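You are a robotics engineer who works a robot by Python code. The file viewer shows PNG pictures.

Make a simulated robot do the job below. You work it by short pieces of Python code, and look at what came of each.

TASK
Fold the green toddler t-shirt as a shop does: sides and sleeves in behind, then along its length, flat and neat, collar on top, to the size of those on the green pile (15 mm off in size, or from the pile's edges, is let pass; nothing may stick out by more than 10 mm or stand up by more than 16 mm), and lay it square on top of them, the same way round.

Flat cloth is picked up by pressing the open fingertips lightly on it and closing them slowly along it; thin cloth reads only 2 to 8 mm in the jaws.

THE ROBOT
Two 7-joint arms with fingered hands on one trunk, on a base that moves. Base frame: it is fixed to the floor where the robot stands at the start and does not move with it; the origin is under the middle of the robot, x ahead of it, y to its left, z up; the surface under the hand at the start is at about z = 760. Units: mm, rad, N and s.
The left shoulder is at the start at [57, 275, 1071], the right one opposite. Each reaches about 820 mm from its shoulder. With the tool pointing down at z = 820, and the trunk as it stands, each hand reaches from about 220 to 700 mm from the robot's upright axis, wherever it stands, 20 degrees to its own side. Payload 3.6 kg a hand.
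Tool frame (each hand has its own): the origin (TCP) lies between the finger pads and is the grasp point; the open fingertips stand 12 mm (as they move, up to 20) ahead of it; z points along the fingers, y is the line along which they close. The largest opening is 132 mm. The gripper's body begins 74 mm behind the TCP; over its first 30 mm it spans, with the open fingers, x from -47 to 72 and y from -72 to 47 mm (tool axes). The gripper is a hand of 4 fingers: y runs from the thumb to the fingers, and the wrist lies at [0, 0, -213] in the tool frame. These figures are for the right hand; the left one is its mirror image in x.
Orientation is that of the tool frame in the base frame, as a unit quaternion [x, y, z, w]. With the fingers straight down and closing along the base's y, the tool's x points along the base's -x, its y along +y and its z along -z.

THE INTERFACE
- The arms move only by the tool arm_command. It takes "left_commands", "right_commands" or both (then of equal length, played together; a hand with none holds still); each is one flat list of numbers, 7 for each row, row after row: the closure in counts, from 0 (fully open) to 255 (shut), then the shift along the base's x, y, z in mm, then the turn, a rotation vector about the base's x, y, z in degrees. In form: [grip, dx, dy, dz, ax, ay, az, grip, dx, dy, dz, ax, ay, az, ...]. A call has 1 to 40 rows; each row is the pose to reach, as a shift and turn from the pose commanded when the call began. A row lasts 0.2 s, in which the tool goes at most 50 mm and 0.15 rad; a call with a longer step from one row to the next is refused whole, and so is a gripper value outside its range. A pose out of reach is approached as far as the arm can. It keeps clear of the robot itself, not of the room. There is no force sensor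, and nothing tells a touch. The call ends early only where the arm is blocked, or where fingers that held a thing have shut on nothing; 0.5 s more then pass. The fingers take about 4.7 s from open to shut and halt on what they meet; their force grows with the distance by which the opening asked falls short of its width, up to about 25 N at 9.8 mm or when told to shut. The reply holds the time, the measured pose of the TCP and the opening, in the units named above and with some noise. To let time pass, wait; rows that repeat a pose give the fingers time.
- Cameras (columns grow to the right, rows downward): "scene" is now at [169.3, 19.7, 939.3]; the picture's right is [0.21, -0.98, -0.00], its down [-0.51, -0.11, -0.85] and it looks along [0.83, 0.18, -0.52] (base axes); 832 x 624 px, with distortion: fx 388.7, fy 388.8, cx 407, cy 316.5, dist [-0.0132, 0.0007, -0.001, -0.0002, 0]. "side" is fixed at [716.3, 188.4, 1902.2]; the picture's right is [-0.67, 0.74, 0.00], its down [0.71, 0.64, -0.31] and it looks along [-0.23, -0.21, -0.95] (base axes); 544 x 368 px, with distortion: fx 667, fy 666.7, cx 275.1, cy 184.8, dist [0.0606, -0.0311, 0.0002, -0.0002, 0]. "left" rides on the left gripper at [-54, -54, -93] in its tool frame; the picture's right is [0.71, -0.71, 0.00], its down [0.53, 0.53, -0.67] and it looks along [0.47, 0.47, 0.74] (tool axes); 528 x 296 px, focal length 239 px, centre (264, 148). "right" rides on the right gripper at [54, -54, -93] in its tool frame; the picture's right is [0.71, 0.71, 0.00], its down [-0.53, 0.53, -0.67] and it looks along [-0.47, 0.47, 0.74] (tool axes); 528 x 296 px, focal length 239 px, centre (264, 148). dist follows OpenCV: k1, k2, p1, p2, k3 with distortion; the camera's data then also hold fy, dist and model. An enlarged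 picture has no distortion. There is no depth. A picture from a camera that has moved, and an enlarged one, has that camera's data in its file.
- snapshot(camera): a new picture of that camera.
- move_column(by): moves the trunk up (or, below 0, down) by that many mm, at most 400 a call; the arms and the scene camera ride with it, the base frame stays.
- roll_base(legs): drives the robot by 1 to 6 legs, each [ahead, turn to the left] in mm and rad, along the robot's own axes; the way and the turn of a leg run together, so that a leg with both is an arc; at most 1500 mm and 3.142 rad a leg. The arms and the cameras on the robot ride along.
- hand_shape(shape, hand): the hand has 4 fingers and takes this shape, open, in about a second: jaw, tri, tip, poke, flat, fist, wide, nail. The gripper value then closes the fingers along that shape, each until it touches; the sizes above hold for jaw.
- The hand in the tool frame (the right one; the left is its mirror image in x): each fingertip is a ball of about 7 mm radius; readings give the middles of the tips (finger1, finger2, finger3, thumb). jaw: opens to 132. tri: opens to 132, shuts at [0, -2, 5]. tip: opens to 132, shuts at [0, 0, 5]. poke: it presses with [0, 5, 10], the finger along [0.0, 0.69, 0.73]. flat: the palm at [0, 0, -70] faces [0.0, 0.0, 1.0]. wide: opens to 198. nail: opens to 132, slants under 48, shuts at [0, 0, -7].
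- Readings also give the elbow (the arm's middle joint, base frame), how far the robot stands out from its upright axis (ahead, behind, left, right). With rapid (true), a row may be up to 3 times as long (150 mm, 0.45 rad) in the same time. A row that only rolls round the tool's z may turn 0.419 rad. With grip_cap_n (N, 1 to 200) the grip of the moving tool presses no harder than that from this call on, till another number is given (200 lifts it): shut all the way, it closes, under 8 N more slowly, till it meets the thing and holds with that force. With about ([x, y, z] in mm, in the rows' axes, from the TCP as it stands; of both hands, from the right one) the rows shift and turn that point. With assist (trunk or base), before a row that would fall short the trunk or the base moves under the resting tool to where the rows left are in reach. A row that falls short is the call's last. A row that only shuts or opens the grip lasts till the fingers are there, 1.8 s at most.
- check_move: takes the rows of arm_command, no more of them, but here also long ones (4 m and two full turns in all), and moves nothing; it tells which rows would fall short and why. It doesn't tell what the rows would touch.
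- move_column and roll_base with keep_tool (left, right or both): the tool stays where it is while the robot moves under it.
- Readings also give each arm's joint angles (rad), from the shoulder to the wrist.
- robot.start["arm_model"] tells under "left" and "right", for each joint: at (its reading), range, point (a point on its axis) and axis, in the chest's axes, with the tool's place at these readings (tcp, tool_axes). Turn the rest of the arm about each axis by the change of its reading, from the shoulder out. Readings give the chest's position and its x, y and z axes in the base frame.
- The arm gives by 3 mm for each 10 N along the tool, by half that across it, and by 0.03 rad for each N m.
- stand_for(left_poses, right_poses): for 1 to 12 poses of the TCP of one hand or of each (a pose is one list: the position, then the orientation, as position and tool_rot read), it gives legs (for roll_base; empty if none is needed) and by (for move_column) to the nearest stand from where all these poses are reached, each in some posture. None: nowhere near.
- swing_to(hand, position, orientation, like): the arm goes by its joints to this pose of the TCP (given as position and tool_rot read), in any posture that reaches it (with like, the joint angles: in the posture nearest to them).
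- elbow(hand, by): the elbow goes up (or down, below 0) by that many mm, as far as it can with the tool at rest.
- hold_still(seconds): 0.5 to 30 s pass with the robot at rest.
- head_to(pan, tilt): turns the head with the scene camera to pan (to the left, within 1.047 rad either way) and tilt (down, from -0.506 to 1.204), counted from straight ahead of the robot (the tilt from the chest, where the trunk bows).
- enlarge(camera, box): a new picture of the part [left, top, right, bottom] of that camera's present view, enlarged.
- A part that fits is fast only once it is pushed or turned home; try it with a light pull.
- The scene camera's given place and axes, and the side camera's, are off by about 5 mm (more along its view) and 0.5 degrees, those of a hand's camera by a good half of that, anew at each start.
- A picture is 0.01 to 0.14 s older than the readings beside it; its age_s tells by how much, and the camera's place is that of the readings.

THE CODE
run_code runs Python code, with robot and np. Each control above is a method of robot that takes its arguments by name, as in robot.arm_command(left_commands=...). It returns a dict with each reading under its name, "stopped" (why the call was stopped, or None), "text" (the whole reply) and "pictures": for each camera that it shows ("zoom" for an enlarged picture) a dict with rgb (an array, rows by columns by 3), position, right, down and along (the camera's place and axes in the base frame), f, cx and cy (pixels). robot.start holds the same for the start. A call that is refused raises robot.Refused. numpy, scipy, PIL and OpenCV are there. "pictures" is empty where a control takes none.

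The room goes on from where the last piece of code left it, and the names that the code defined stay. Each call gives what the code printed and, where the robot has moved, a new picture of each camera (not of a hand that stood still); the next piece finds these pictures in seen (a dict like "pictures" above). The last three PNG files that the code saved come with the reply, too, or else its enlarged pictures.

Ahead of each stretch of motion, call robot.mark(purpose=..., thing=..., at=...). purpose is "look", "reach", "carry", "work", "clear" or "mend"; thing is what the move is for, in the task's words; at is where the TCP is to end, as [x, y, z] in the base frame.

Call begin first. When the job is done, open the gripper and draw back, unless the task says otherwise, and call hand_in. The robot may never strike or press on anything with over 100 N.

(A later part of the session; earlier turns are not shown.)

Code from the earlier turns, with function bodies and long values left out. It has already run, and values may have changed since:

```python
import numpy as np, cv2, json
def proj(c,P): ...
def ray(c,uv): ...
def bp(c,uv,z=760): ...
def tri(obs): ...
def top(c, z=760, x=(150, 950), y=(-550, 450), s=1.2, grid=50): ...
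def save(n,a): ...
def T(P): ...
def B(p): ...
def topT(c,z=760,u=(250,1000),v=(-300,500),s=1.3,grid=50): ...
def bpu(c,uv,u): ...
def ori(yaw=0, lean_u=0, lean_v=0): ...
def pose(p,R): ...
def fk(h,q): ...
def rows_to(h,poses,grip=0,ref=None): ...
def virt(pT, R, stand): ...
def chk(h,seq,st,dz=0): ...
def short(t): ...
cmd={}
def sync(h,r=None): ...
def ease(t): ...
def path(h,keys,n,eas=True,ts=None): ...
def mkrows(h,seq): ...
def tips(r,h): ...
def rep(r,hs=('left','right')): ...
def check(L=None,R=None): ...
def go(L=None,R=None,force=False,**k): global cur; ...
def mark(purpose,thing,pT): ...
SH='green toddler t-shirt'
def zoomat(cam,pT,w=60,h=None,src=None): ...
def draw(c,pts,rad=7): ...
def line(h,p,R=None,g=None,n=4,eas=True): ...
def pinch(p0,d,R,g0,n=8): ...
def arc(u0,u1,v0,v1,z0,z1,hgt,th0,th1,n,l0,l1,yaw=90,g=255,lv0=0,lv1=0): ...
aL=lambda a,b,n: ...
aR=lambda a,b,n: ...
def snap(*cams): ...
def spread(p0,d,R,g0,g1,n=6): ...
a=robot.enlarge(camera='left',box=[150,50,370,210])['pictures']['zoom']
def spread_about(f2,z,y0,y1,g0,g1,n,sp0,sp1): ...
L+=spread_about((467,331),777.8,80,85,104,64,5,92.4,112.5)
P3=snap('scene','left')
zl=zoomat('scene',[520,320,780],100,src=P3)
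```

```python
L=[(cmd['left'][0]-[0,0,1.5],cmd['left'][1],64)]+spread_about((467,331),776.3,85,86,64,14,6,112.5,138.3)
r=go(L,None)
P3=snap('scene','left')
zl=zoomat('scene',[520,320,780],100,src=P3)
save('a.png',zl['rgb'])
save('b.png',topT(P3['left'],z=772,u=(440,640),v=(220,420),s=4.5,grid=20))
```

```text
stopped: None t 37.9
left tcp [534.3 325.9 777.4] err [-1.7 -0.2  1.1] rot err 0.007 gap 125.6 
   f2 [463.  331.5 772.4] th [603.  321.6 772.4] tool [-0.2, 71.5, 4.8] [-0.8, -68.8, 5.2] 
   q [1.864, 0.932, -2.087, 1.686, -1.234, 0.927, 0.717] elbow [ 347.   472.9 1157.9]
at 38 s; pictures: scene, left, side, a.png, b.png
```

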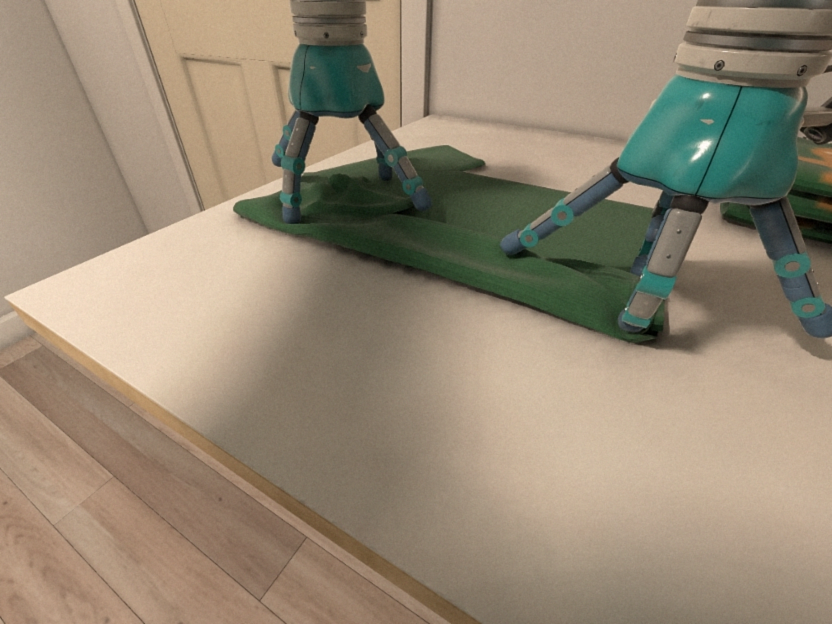

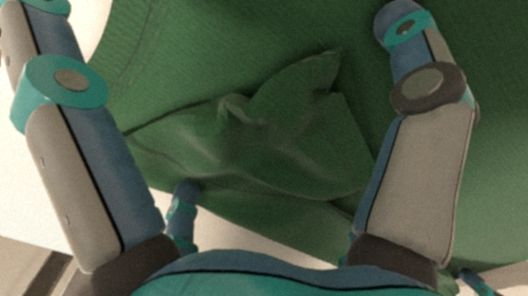

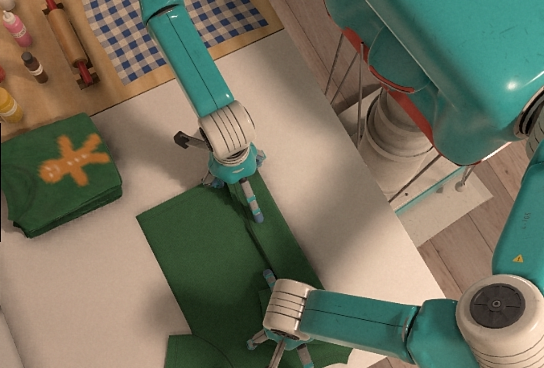

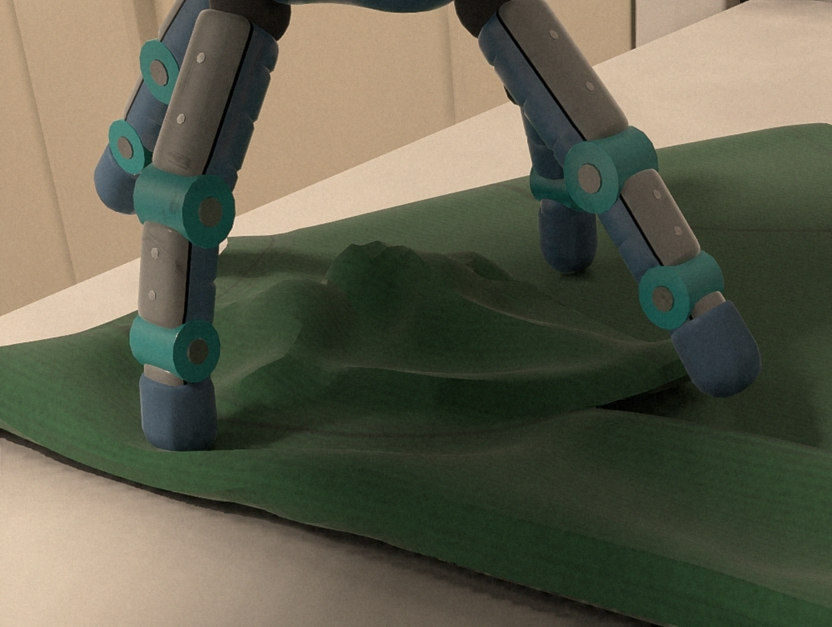

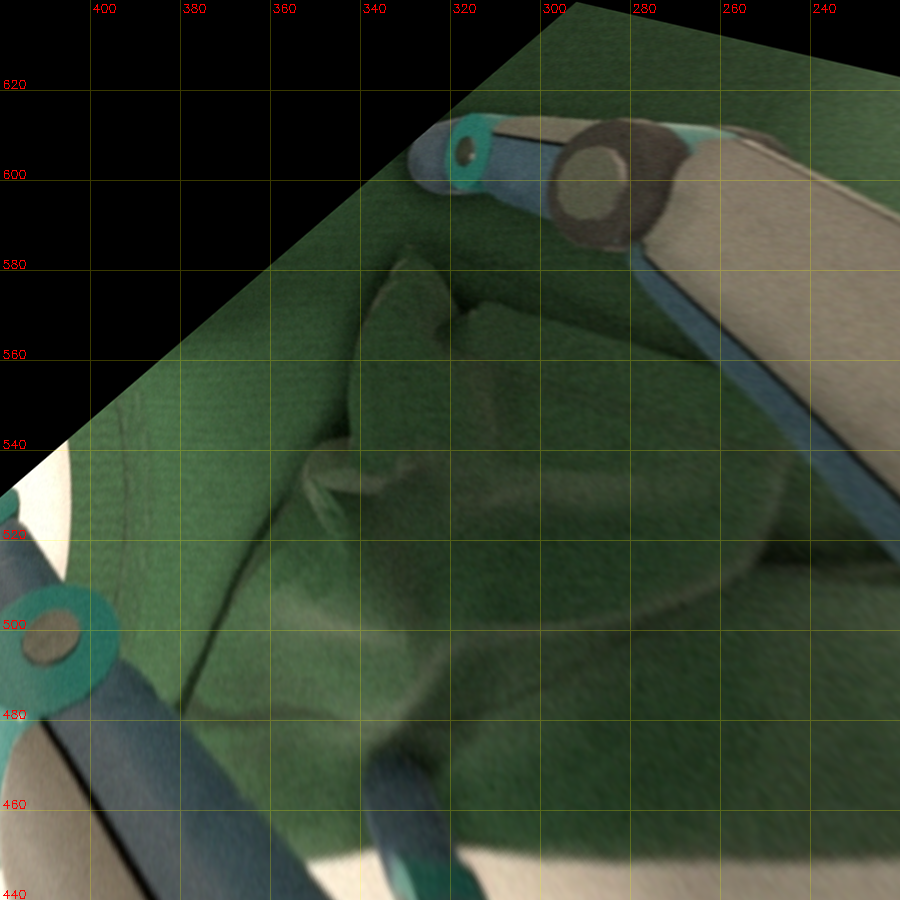

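```python
def sp_of(g): return 132*(1-g/255)+13.3
def about_f2(f2,yaw,lean,g):
    R=ori(yaw,lean); return (np.array(f2,float)-T(R.apply([0,sp_of(g)/2,5])),R,g)
L=[]
N=10
for i in range(1,N+1):
    k=i/N
    L.append(about_f2((465,331.3,771.3-2.0*k),86+4*k,8.5*np.sin(np.pi*k)**0.6 if i<N else 0,14+(93-14)*np.clip((i-1)/(N-2),0,1)))
r=go(L,None)
P3=snap('scene','left')
zl=zoomat('scene',[520,320,780],100,src=P3)
save('a.png',zl['rgb'])
save('b.png',topT(P3['left'],z=772,u=(440,640),v=(220,420),s=4.5,grid=20))
```

```text
stopped: None t 40.5
left tcp [512.2 330.8 776.6] err [-1.4 -0.5  2.3] rot err 0.006 gap 49.9 
   f2 [490.  330.5 773.1] th [546.9 331.2 772.4] tool [0.3, 22.2, 3.4] [-0.4, -34.7, 4.4] 
   q [1.894, 0.976, -2.135, 1.787, -1.274, 0.876, 0.843] elbow [ 337.3  482.2 1167.2]
at 40 s; pictures: scene, left, side, a.png, b.png
```

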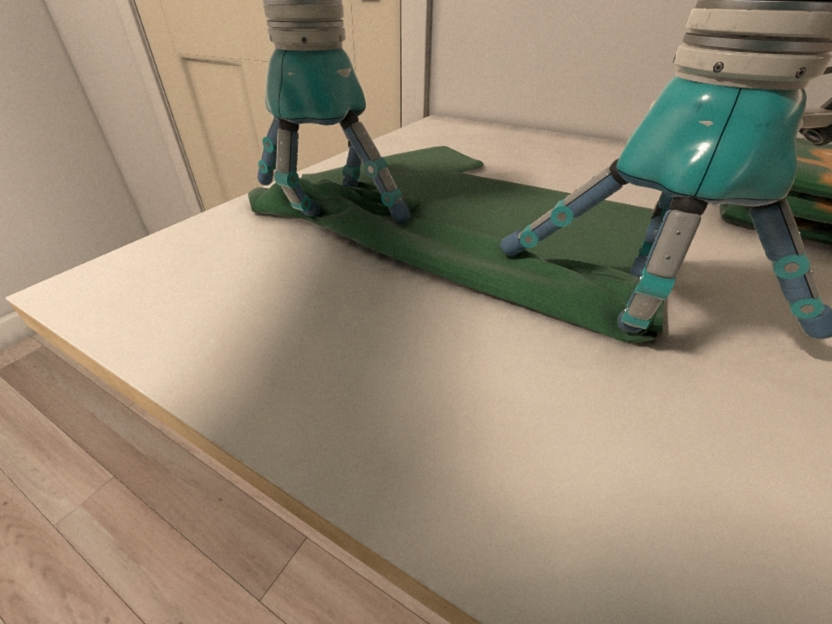

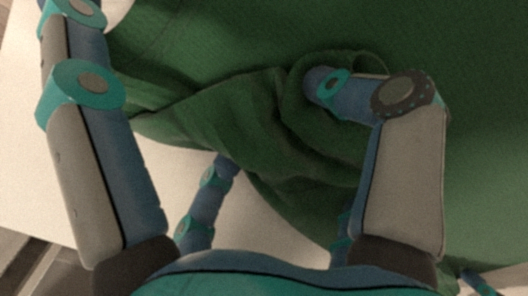

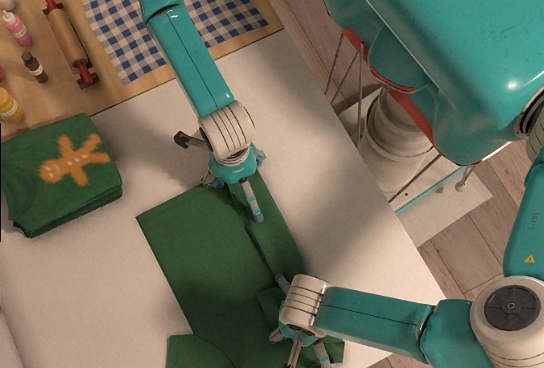

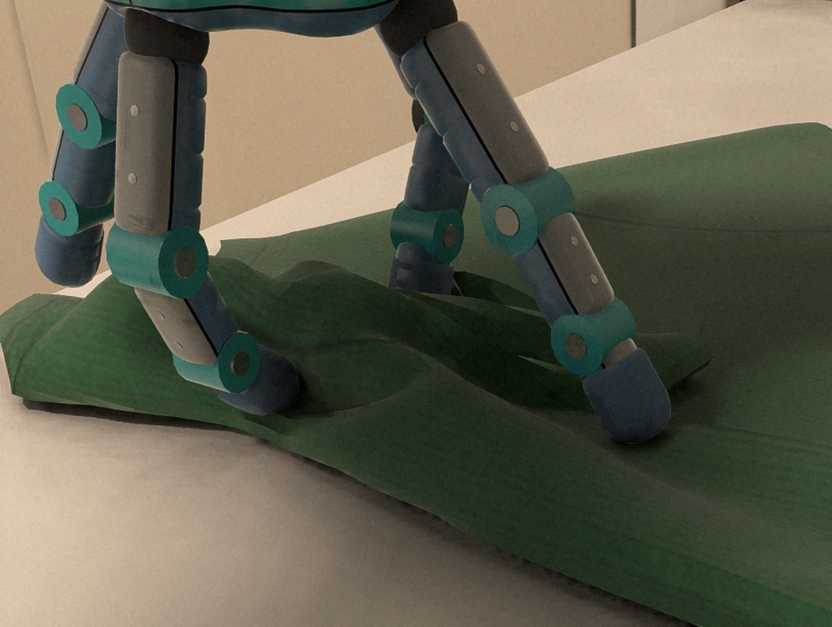

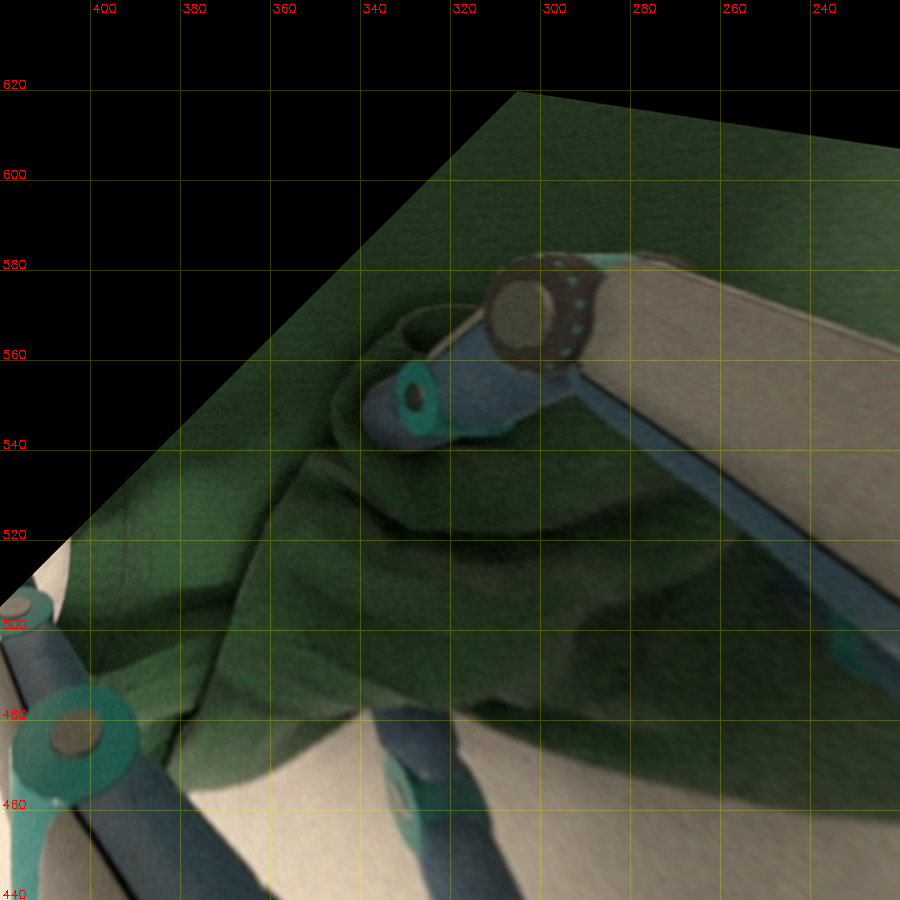

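```python
mark('mend',SH,[525,331,776])
L=[(np.array([513.5,331.3,775.6]),ori(90),86),(np.array([515,331.3,775.8]),ori(90),78)]
L+=spread([515,331.3,775.8],[6,0,0],ori(90),78,62,2)
L+=[L[-1]]*2
r=go(L,None)
P3=snap('scene','left')
zl=zoomat('scene',[520,320,780],100,src=P3)
save('a.png',zl['rgb'])
save('b.png',topT(P3['left'],z=772,u=(440,640),v=(220,420),s=4.5,grid=20))
```

```text
stopped: None t 42.2
left tcp [519.5 331.4 777.2] err [-1.5  0.1  1.4] rot err 0.004 gap 106.1 
   f2 [462.2 331.  772.2] th [582.3 331.3 772.1] tool [0.4, 57.3, 4.8] [0.1, -62.8, 5.3] 
   q [1.885, 0.965, -2.122, 1.752, -1.253, 0.894, 0.817] elbow [ 339.8  480.8 1165.1]
at 42 s; pictures: scene, left, side, a.png, b.png
```

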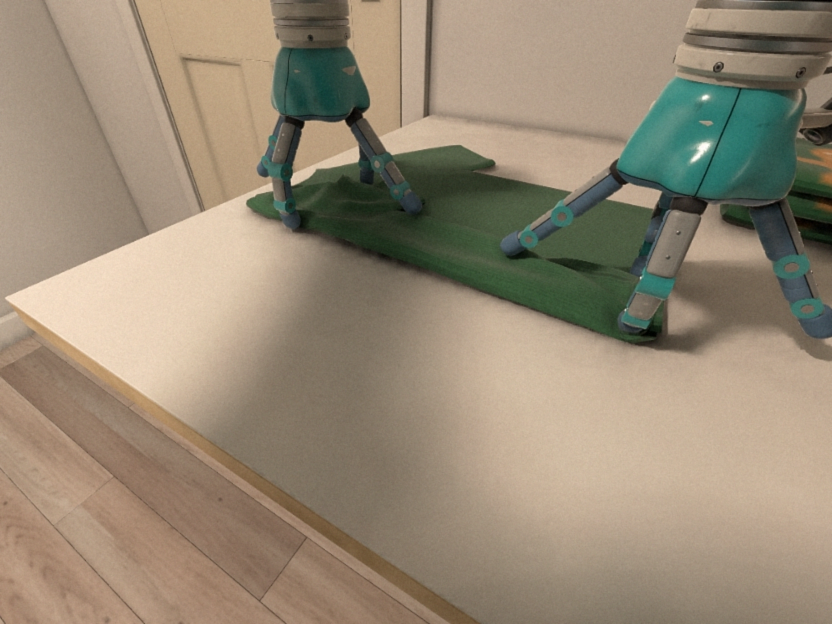

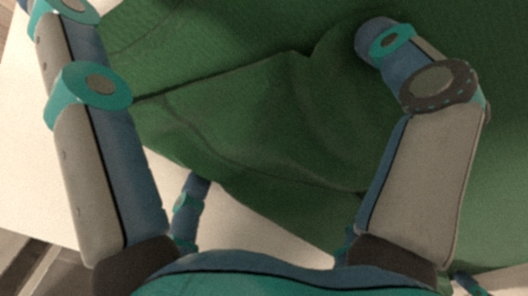

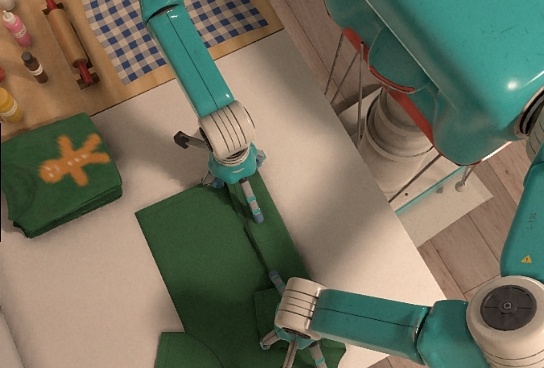

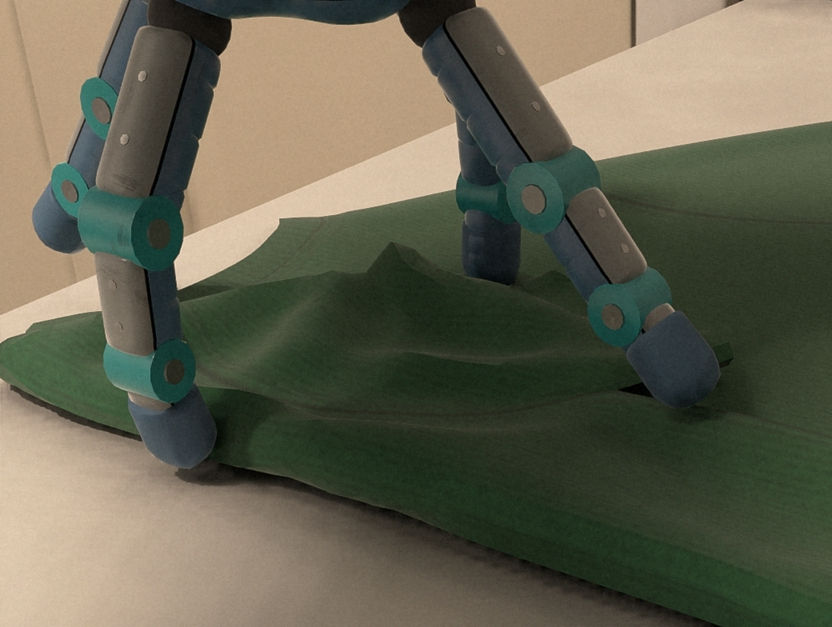

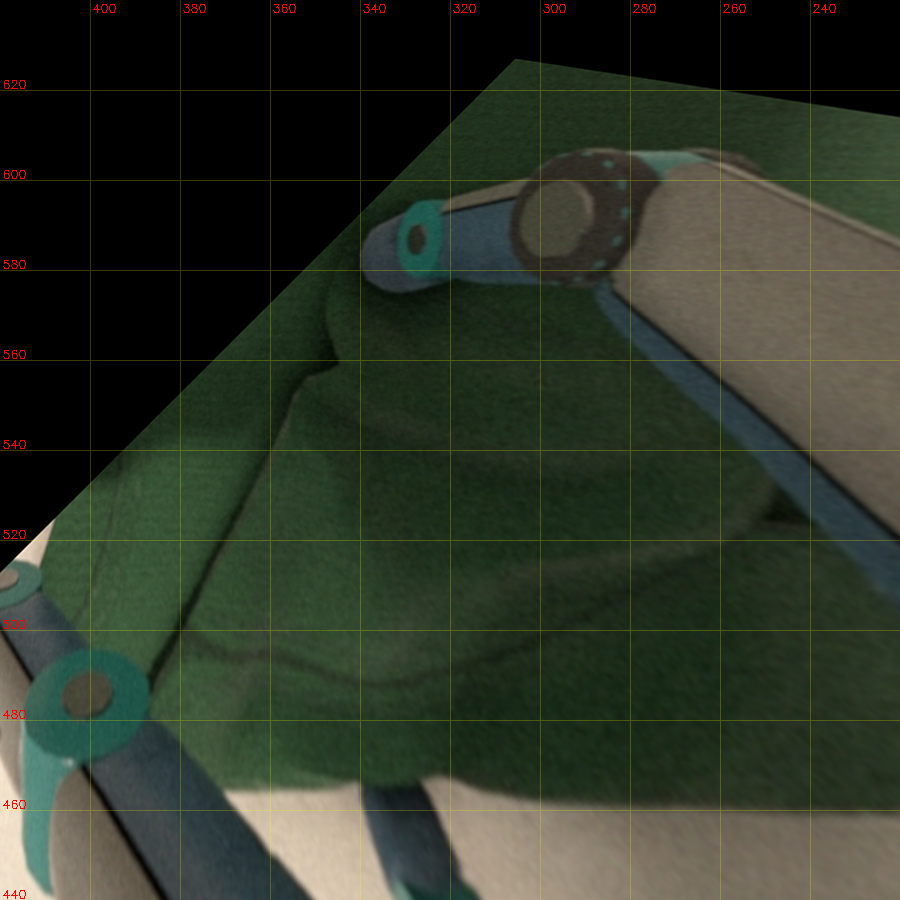

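```python
mark('reach',SH,[680,322,850])
L=path('left',[([522,331,805],ori(90),62),([580,328,850],ori(90),130),([680,322,850],ori(90),207)],16,ts=[0.2,0.55,1])
R=path('right',[([494,52,805],ori(90),161),([550,52,845],ori(90),185),([625,52,845],ori(90),207)],16,ts=[0.2,0.55,1])
r=go(L,R)
P6=snap('scene','side','left','right')
zl=zoomat('scene',[520,320,780],120,src=P6);zr=zoomat('scene',[470,70,780],110,src=P6)
save('a.png',np.vstack([zl['rgb'],zr['rgb']]))
save('b.png',np.hstack([topT(P6['left'],z=766,u=(420,820),v=(150,470),s=2.2),topT(P6['right'],z=766,u=(420,820),v=(0,300),s=2.2)]))
save('c.png',np.hstack([topT(P6['side'],z=766,u=(380,820),v=(-20,470),s=1.5),topT(P6['scene'],z=764,u=(380,820),v=(-20,470),s=1.5)]))
```

```text
stopped: None t 46.0
left tcp [678.4 321.9 851. ] err [-1.6 -0.1  1. ] rot err 0.005 gap 24.2 
   f2 [664.9 321.5 847.8] th [695.4 322.  846.9] tool [0.4, 13.5, 3.2] [-0.1, -17.0, 4.1] 
   q [1.78, 0.581, -1.899, 0.749, -0.991, 1.34, 0.295] elbow [ 397.7  381.7 1115. ]
right tcp [623.6  51.7 846.2] err [-1.4 -0.3  1.2] rot err 0.000 gap 25.7 
   f2 [604.5  51.6 840.2] th [642.2  52.1 841.1] tool [0.1, 19.1, 6.0] [-0.4, -18.6, 5.1] 
   q [1.658, 0.382, -1.347, 1.056, 1.634, -1.52, -2.03] elbow [ 468.9 -194.1 1073.9]
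at 46 s; pictures: scene, right, left, side, a.png, b.png, c.png
```

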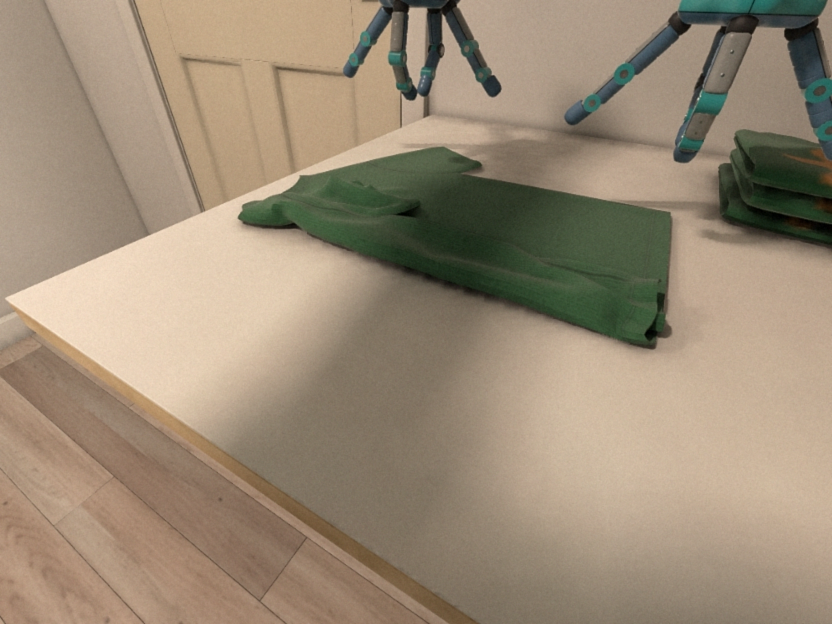

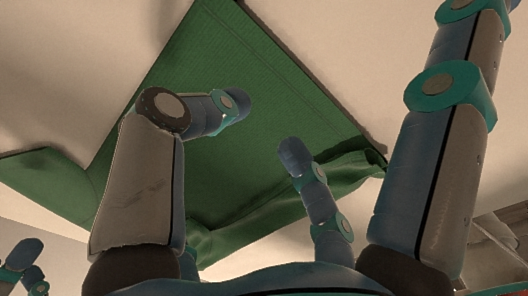

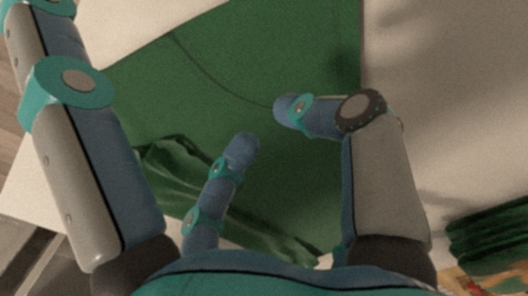

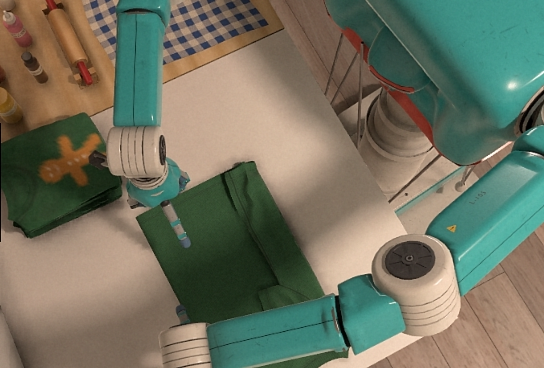

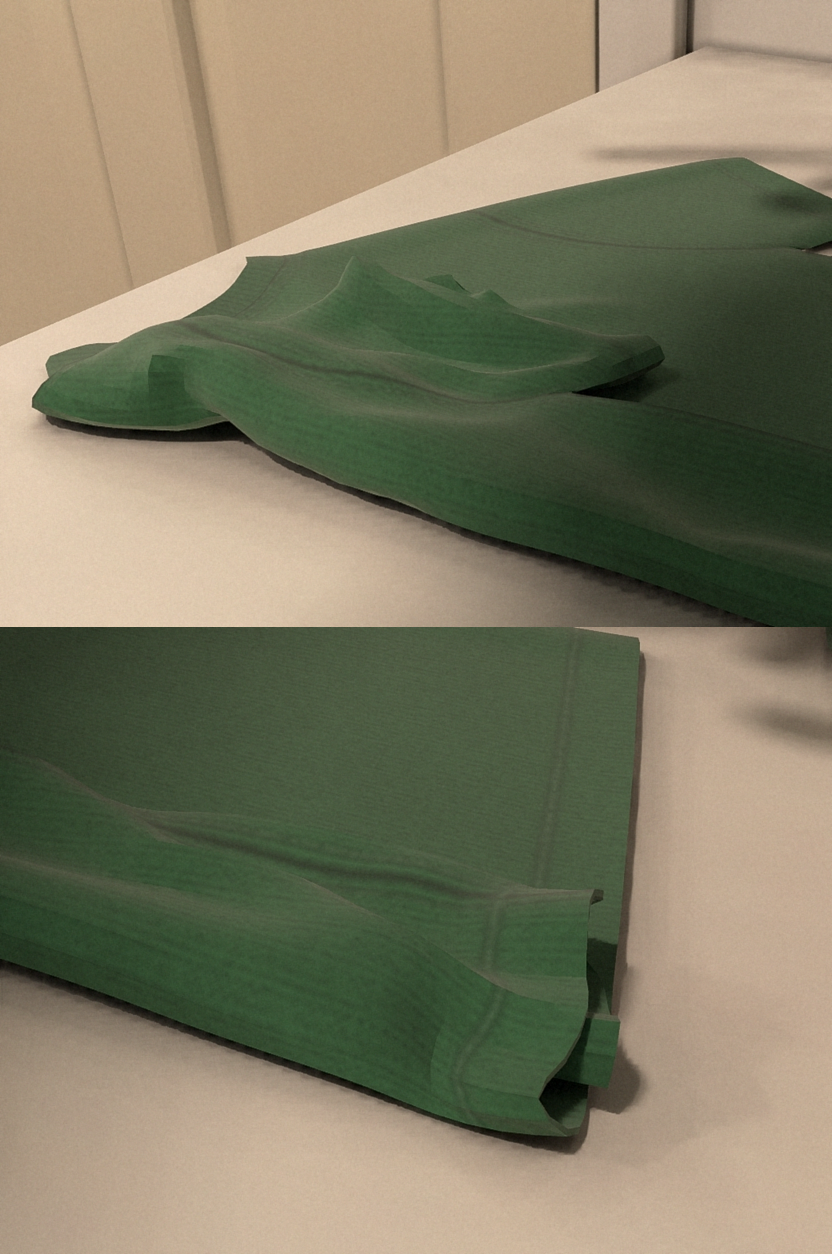

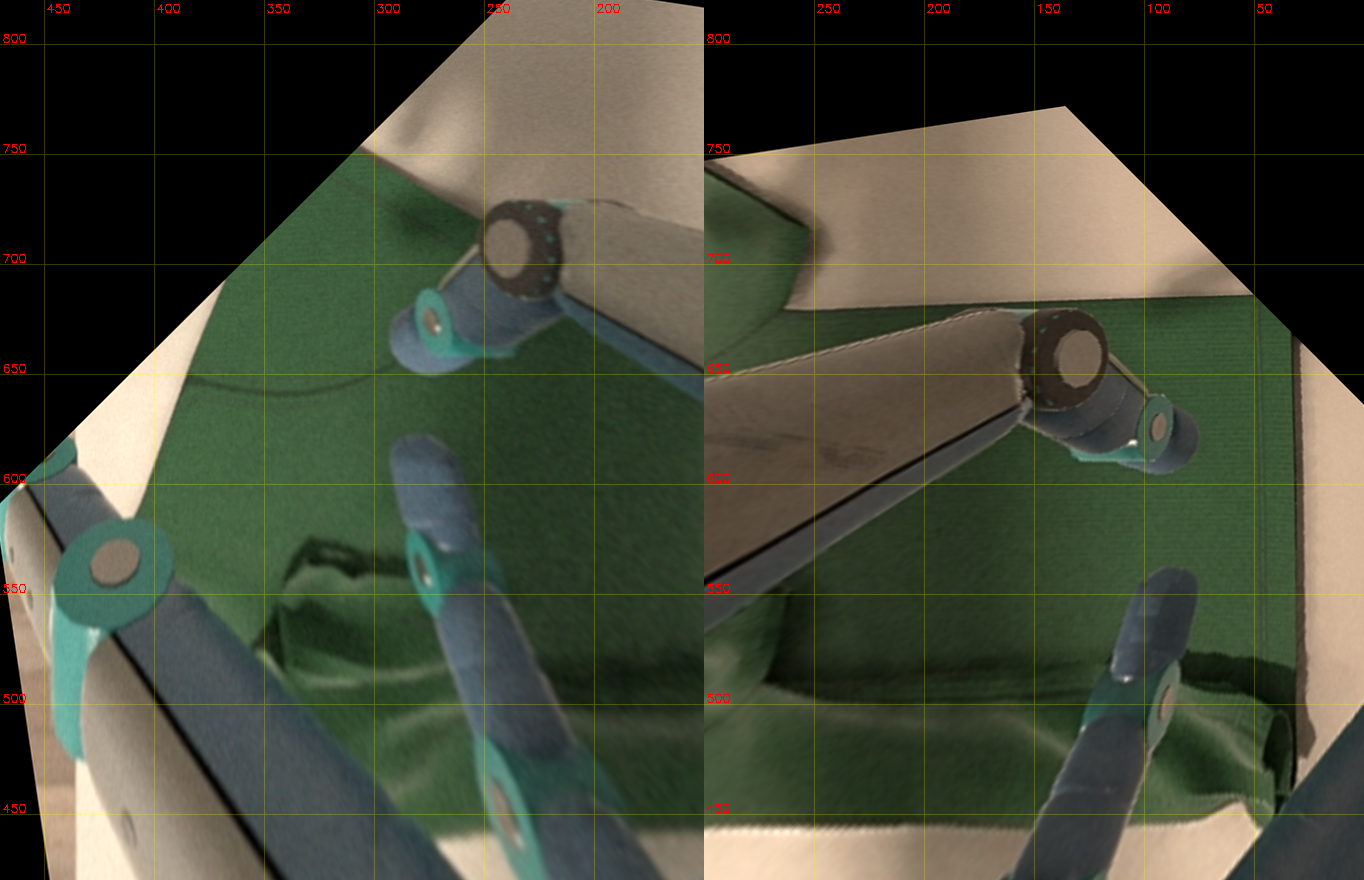

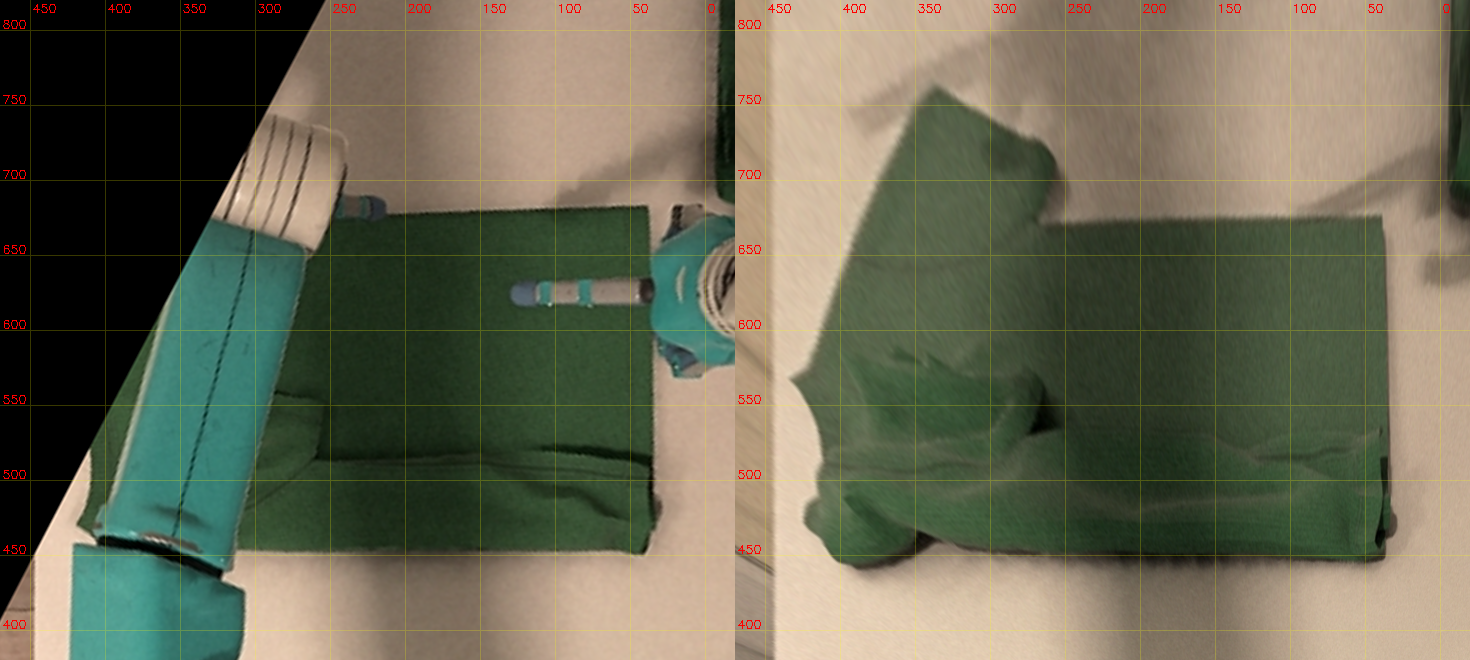

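```python
r=robot.hold_still(seconds=0.5);cur=r;rep(r)
print(r['left_fingertips'],r['right_fingertips'])
z=zoomat('scene',[490,350,775],60,src=P6)
a=robot.enlarge(camera='left',box=[110,110,330,270])['pictures']['zoom']
save('a.png',z['rgb']);save('b.png',cv2.resize(a['rgb'],None,fx=2,fy=2,interpolation=cv2.INTER_CUBIC))
```

```text
stopped: None t 46.5
left tcp [678.4 322.3 851.2] err [-1.6  0.3  1.2] rot err 0.005 gap 24.6 
   f2 [659.6 322.6 846.3] th [697.3 322.2 846.1] tool [-0.3, 18.9, 4.9] [0.0, -18.8, 5.1] 
   q [1.78, 0.581, -1.899, 0.75, -0.991, 1.34, 0.297] elbow [ 397.3  382.7 1115.3]
right tcp [623.7  51.4 846.1] err [-1.3 -0.6  1.1] rot err 0.000 gap 25.7 
   f2 [604.6  51.3 840.1] th [642.3  51.8 841. ] tool [0.1, 19.1, 6.0] [-0.4, -18.6, 5.1] 
   q [1.658, 0.384, -1.347, 1.058, 1.632, -1.52, -2.028] elbow [ 468.9 -194.1 1073.9]
[[-96.5, 0.3, -8.8], [-0.3, 18.9, 4.9], [92.7, 0.1, -6.1], [0.0, -18.8, 5.1]] [[90.0, 0.0, -3.7], [0.1, 19.1, 6.0], [-89.8, 0.1, -3.8], [-0.4, -18.6, 5.1]]
at 46 s; pictures: scene, side, a.png, b.png
```

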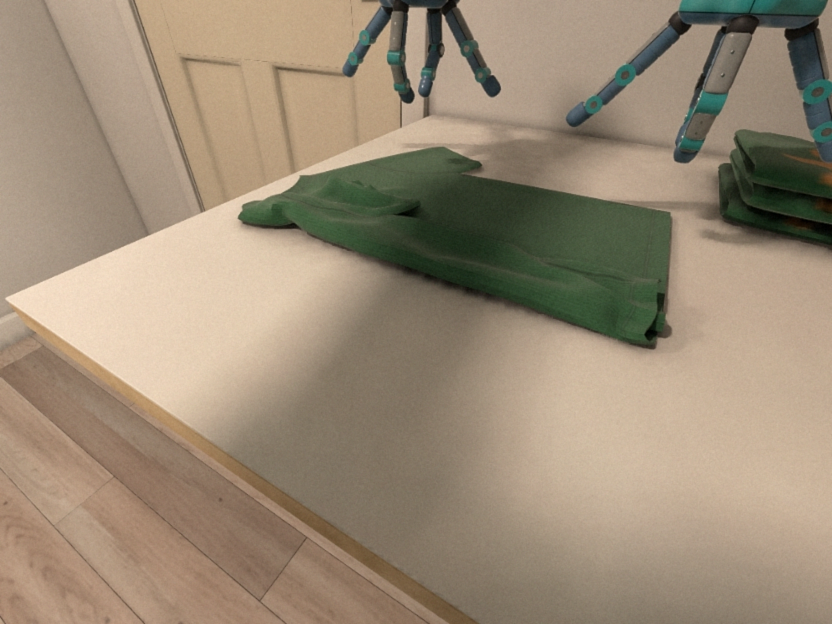

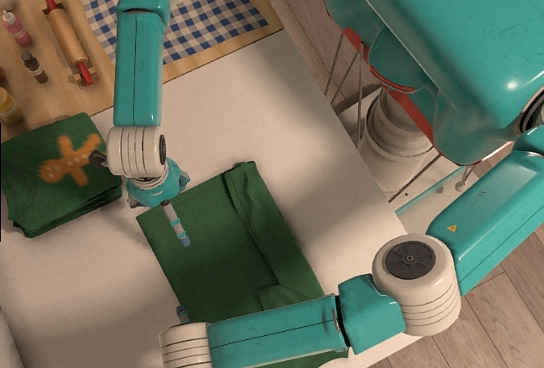

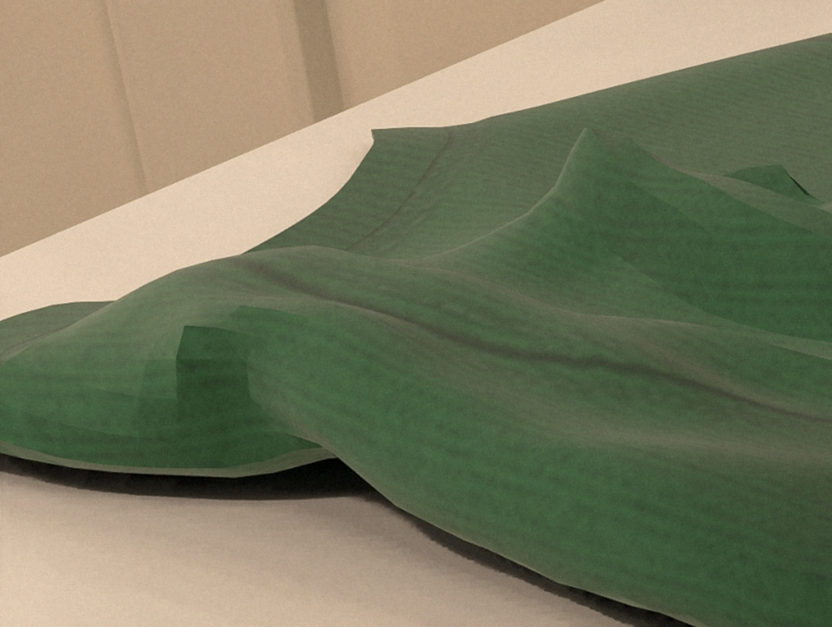

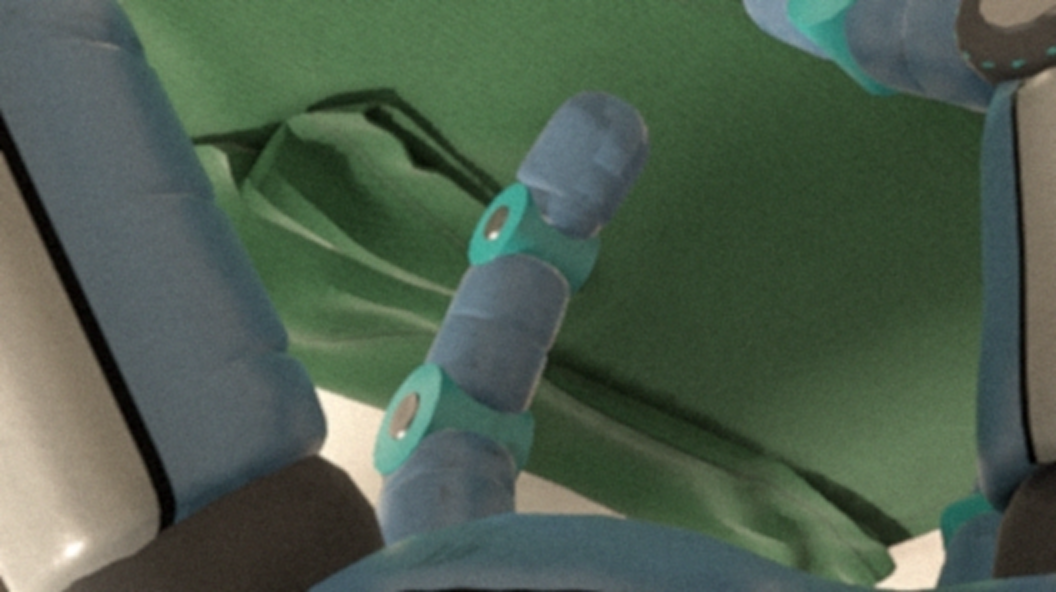

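```python
for zz_ in (767,772,778):print(zz_,[T(bp(a,np.array(q)/2,zz_))[:2] for q in [(392,92),(375,108),(290,120),(245,190)]],T(bp(z,(778,166),zz_))[:2])
mark('mend',SH,[566,322,778])
L=path('left',[([610,322,835],ori(90),205),([566,322,803],ori(90),203)],8)
r=go(L,None)
P3=snap('scene','left')
zl=zoomat('scene',[550,325,780],60,src=P3)
a=robot.enlarge(camera='left',box=[170,50,350,180])['pictures']['zoom']
save('a.png',zl['rgb']);save('c.png',cv2.resize(a['rgb'],None,fx=2,fy=2,interpolation=cv2.INTER_CUBIC))
save('b.png',topT(P3['left'],z=772,u=(440,640),v=(220,420),s=4.5,grid=20))
```

```text
767 [array([576.2, 328.5]), array([568.4, 328.7]), array([548.9, 342.4]), array([515.7, 338.6])] [581.  355.3]
772 [array([580.5, 329.8]), array([573., 330.]), array([554.1, 343.3]), array([521.8, 339.6])] [569.9 346.7]
778 [array([585.8, 331.4]), array([578.5, 331.6]), array([560.2, 344.5]), array([529.1, 340.9])] [556.6 336.5]
stopped: None t 48.6
left tcp [564.4 321.8 804. ] err [-1.6 -0.2  1. ] rot err 0.002 gap 26.9 
   f2 [545.4 321.8 798.8] th [584.5 321.8 799.1] tool [0.0, 19.0, 5.2] [0.0, -20.1, 4.9] 
   q [1.888, 0.89, -2.059, 1.555, -1.134, 1.0, 0.689] elbow [ 353.8  460.5 1164. ]
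at 49 s; pictures: scene, left, side, a.png, c.png, b.png
```

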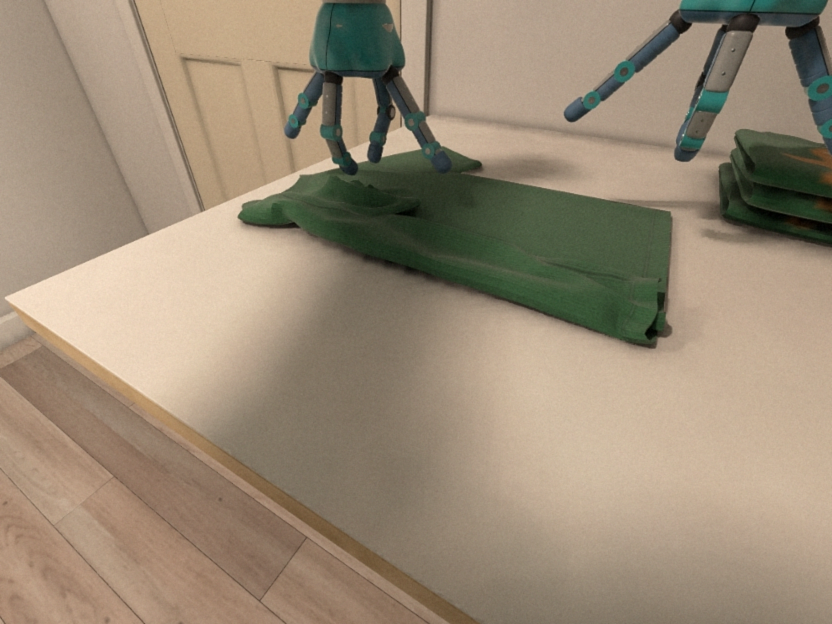

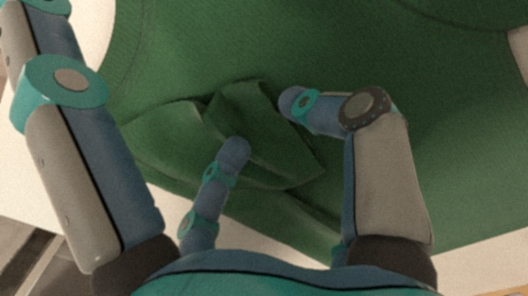

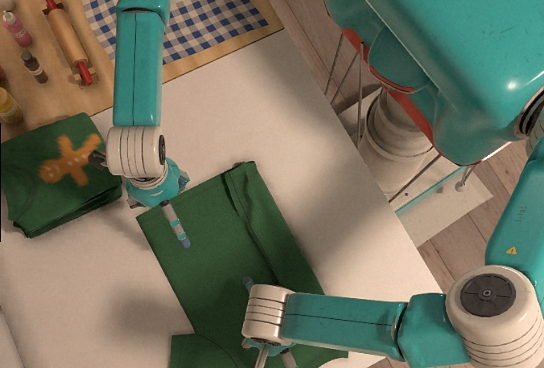

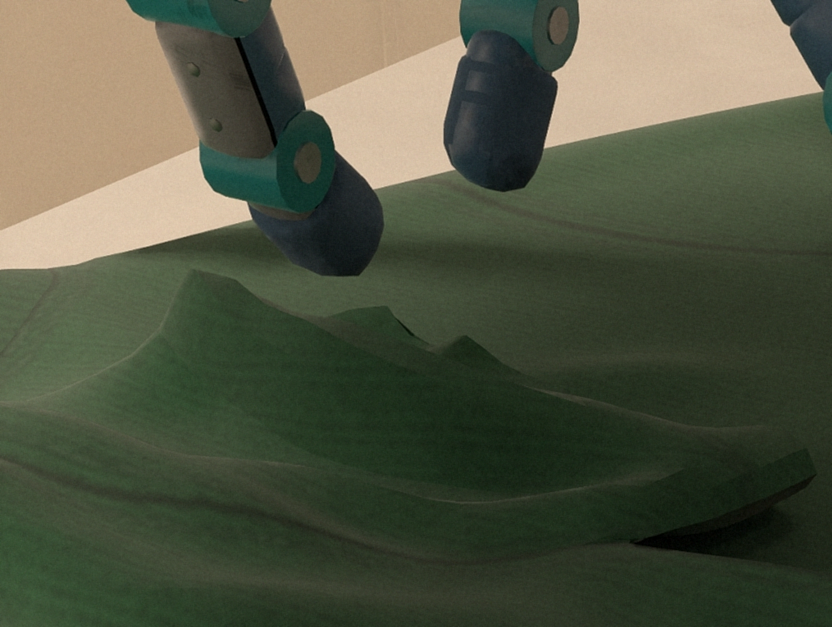

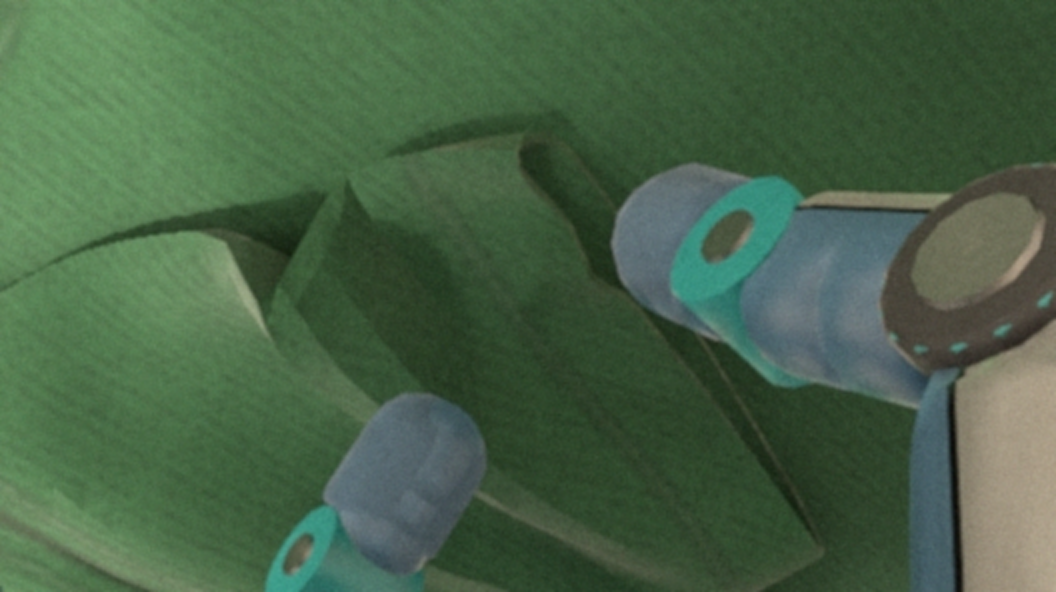

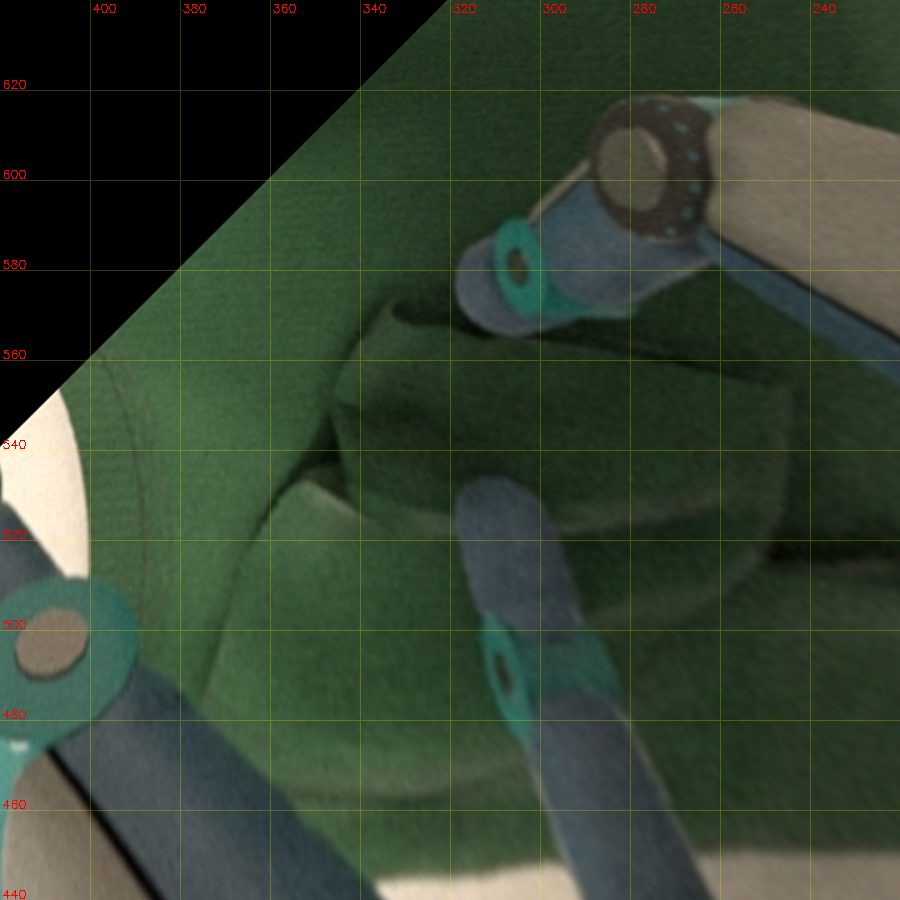

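```python
L=line('left',[572,328,777],n=4)
L+=pinch([572,328,777],[-2,0,0],ori(90),203,7)[1:]
r=go(L,None)
L=path('left',[([566,328,800],ori(90),255),([545,327,830],ori(90),255)],6)
r=go(L,None)
P3=snap('scene','left')
zl=zoomat('scene',[520,325,800],110,src=P3)
a=robot.enlarge(camera='left',box=[170,50,350,180])['pictures']['zoom']
save('a.png',zl['rgb']);save('c.png',cv2.resize(a['rgb'],None,fx=2,fy=2,interpolation=cv2.INTER_CUBIC))
```

```text
stopped: None t 53.1
left tcp [569.  327.6 778.5] err [-1.  -0.4  1.5] rot err 0.002 gap 5.9 
   f2 [564.9 327.8 777.7] th [572.3 327.8 776.5] tool [-0.2, 4.1, 0.8] [-0.2, -3.3, 2.0] 
   q [1.831, 0.866, -2.065, 1.51, -1.152, 0.967, 0.672] elbow [ 359.7  458.3 1145.8]
stopped: stopped in row 5 (left hand): the held thing left the tool; the commanded pose is now the measured one t 54.4
left tcp [551.  327.  823.7] err [ 6.  -0.  -6.3] rot err 0.002 gap 0.0 
   f2 [546.  327.  818.5] th [554.6 326.9 819.1] tool [0.0, 5.0, 5.2] [0.1, -3.6, 4.6] 
   q [1.929, 0.949, -2.054, 1.628, -1.145, 1.025, 0.71] elbow [ 340.9  471.8 1176.9]
time: 54.4
left_position: [630.0, 116.6, 823.7]
left_tool_rot: [-0.572, 0.821, -0.001, 0.0]
left_finger_gap: 0.0
left_shape: tip
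left_fingertips: [[-92.1, 0.1, -5.9], [0.0, 5.0, 5.2], [93.2, -0.4, -6.5], [0.1, -3.6, 4.6]]
left_joint angles: [1.929, 0.949, -2.054, 1.628, -1.145, 1.025, 0.71]
left_elbow: [482.9, 325.1, 1176.9]
right_position: [603.6, -167.1, 846.8]
right_tool_rot: [-0.572, 0.82, 0.0, 0.0]
right_finger_gap: 25.7
right_shape: tip
right_fingertips: [[93.2, -0.1, -6.3], [0.1, 19.1, 6.0], [-92.3, 0.0, -6.7], [-0.4, -18.6, 5.1]]
right_joint angles: [1.672, 0.386, -1.374, 1.052, 1.658, -1.506, -2.033]
right_elbow: [373.8, -343.1, 1076.9]
left joints allow a turn about the tool's z of: [3.665, -2.618]
trunk travel left (down, up): [-324.0, 351.0]
robot x, y, heading: [74.8, -1.4, -0.241]
stands out: [620.0, 250.0, 490.0, 350.0]
chest position: [92.5, -3.8, 1047.1]
chest axes: [[0.9684, -0.2364, -0.0792], [0.2371, 0.9715, -0.0001], [0.077, -0.0187, 0.9969]]
head pan, tilt: [0.419, 0.681]
stopped in row 5 (left hand): the held thing left the tool; the commanded pose is now the measured one
at 54 s; pictures: scene, left, side, a.png, c.png
```

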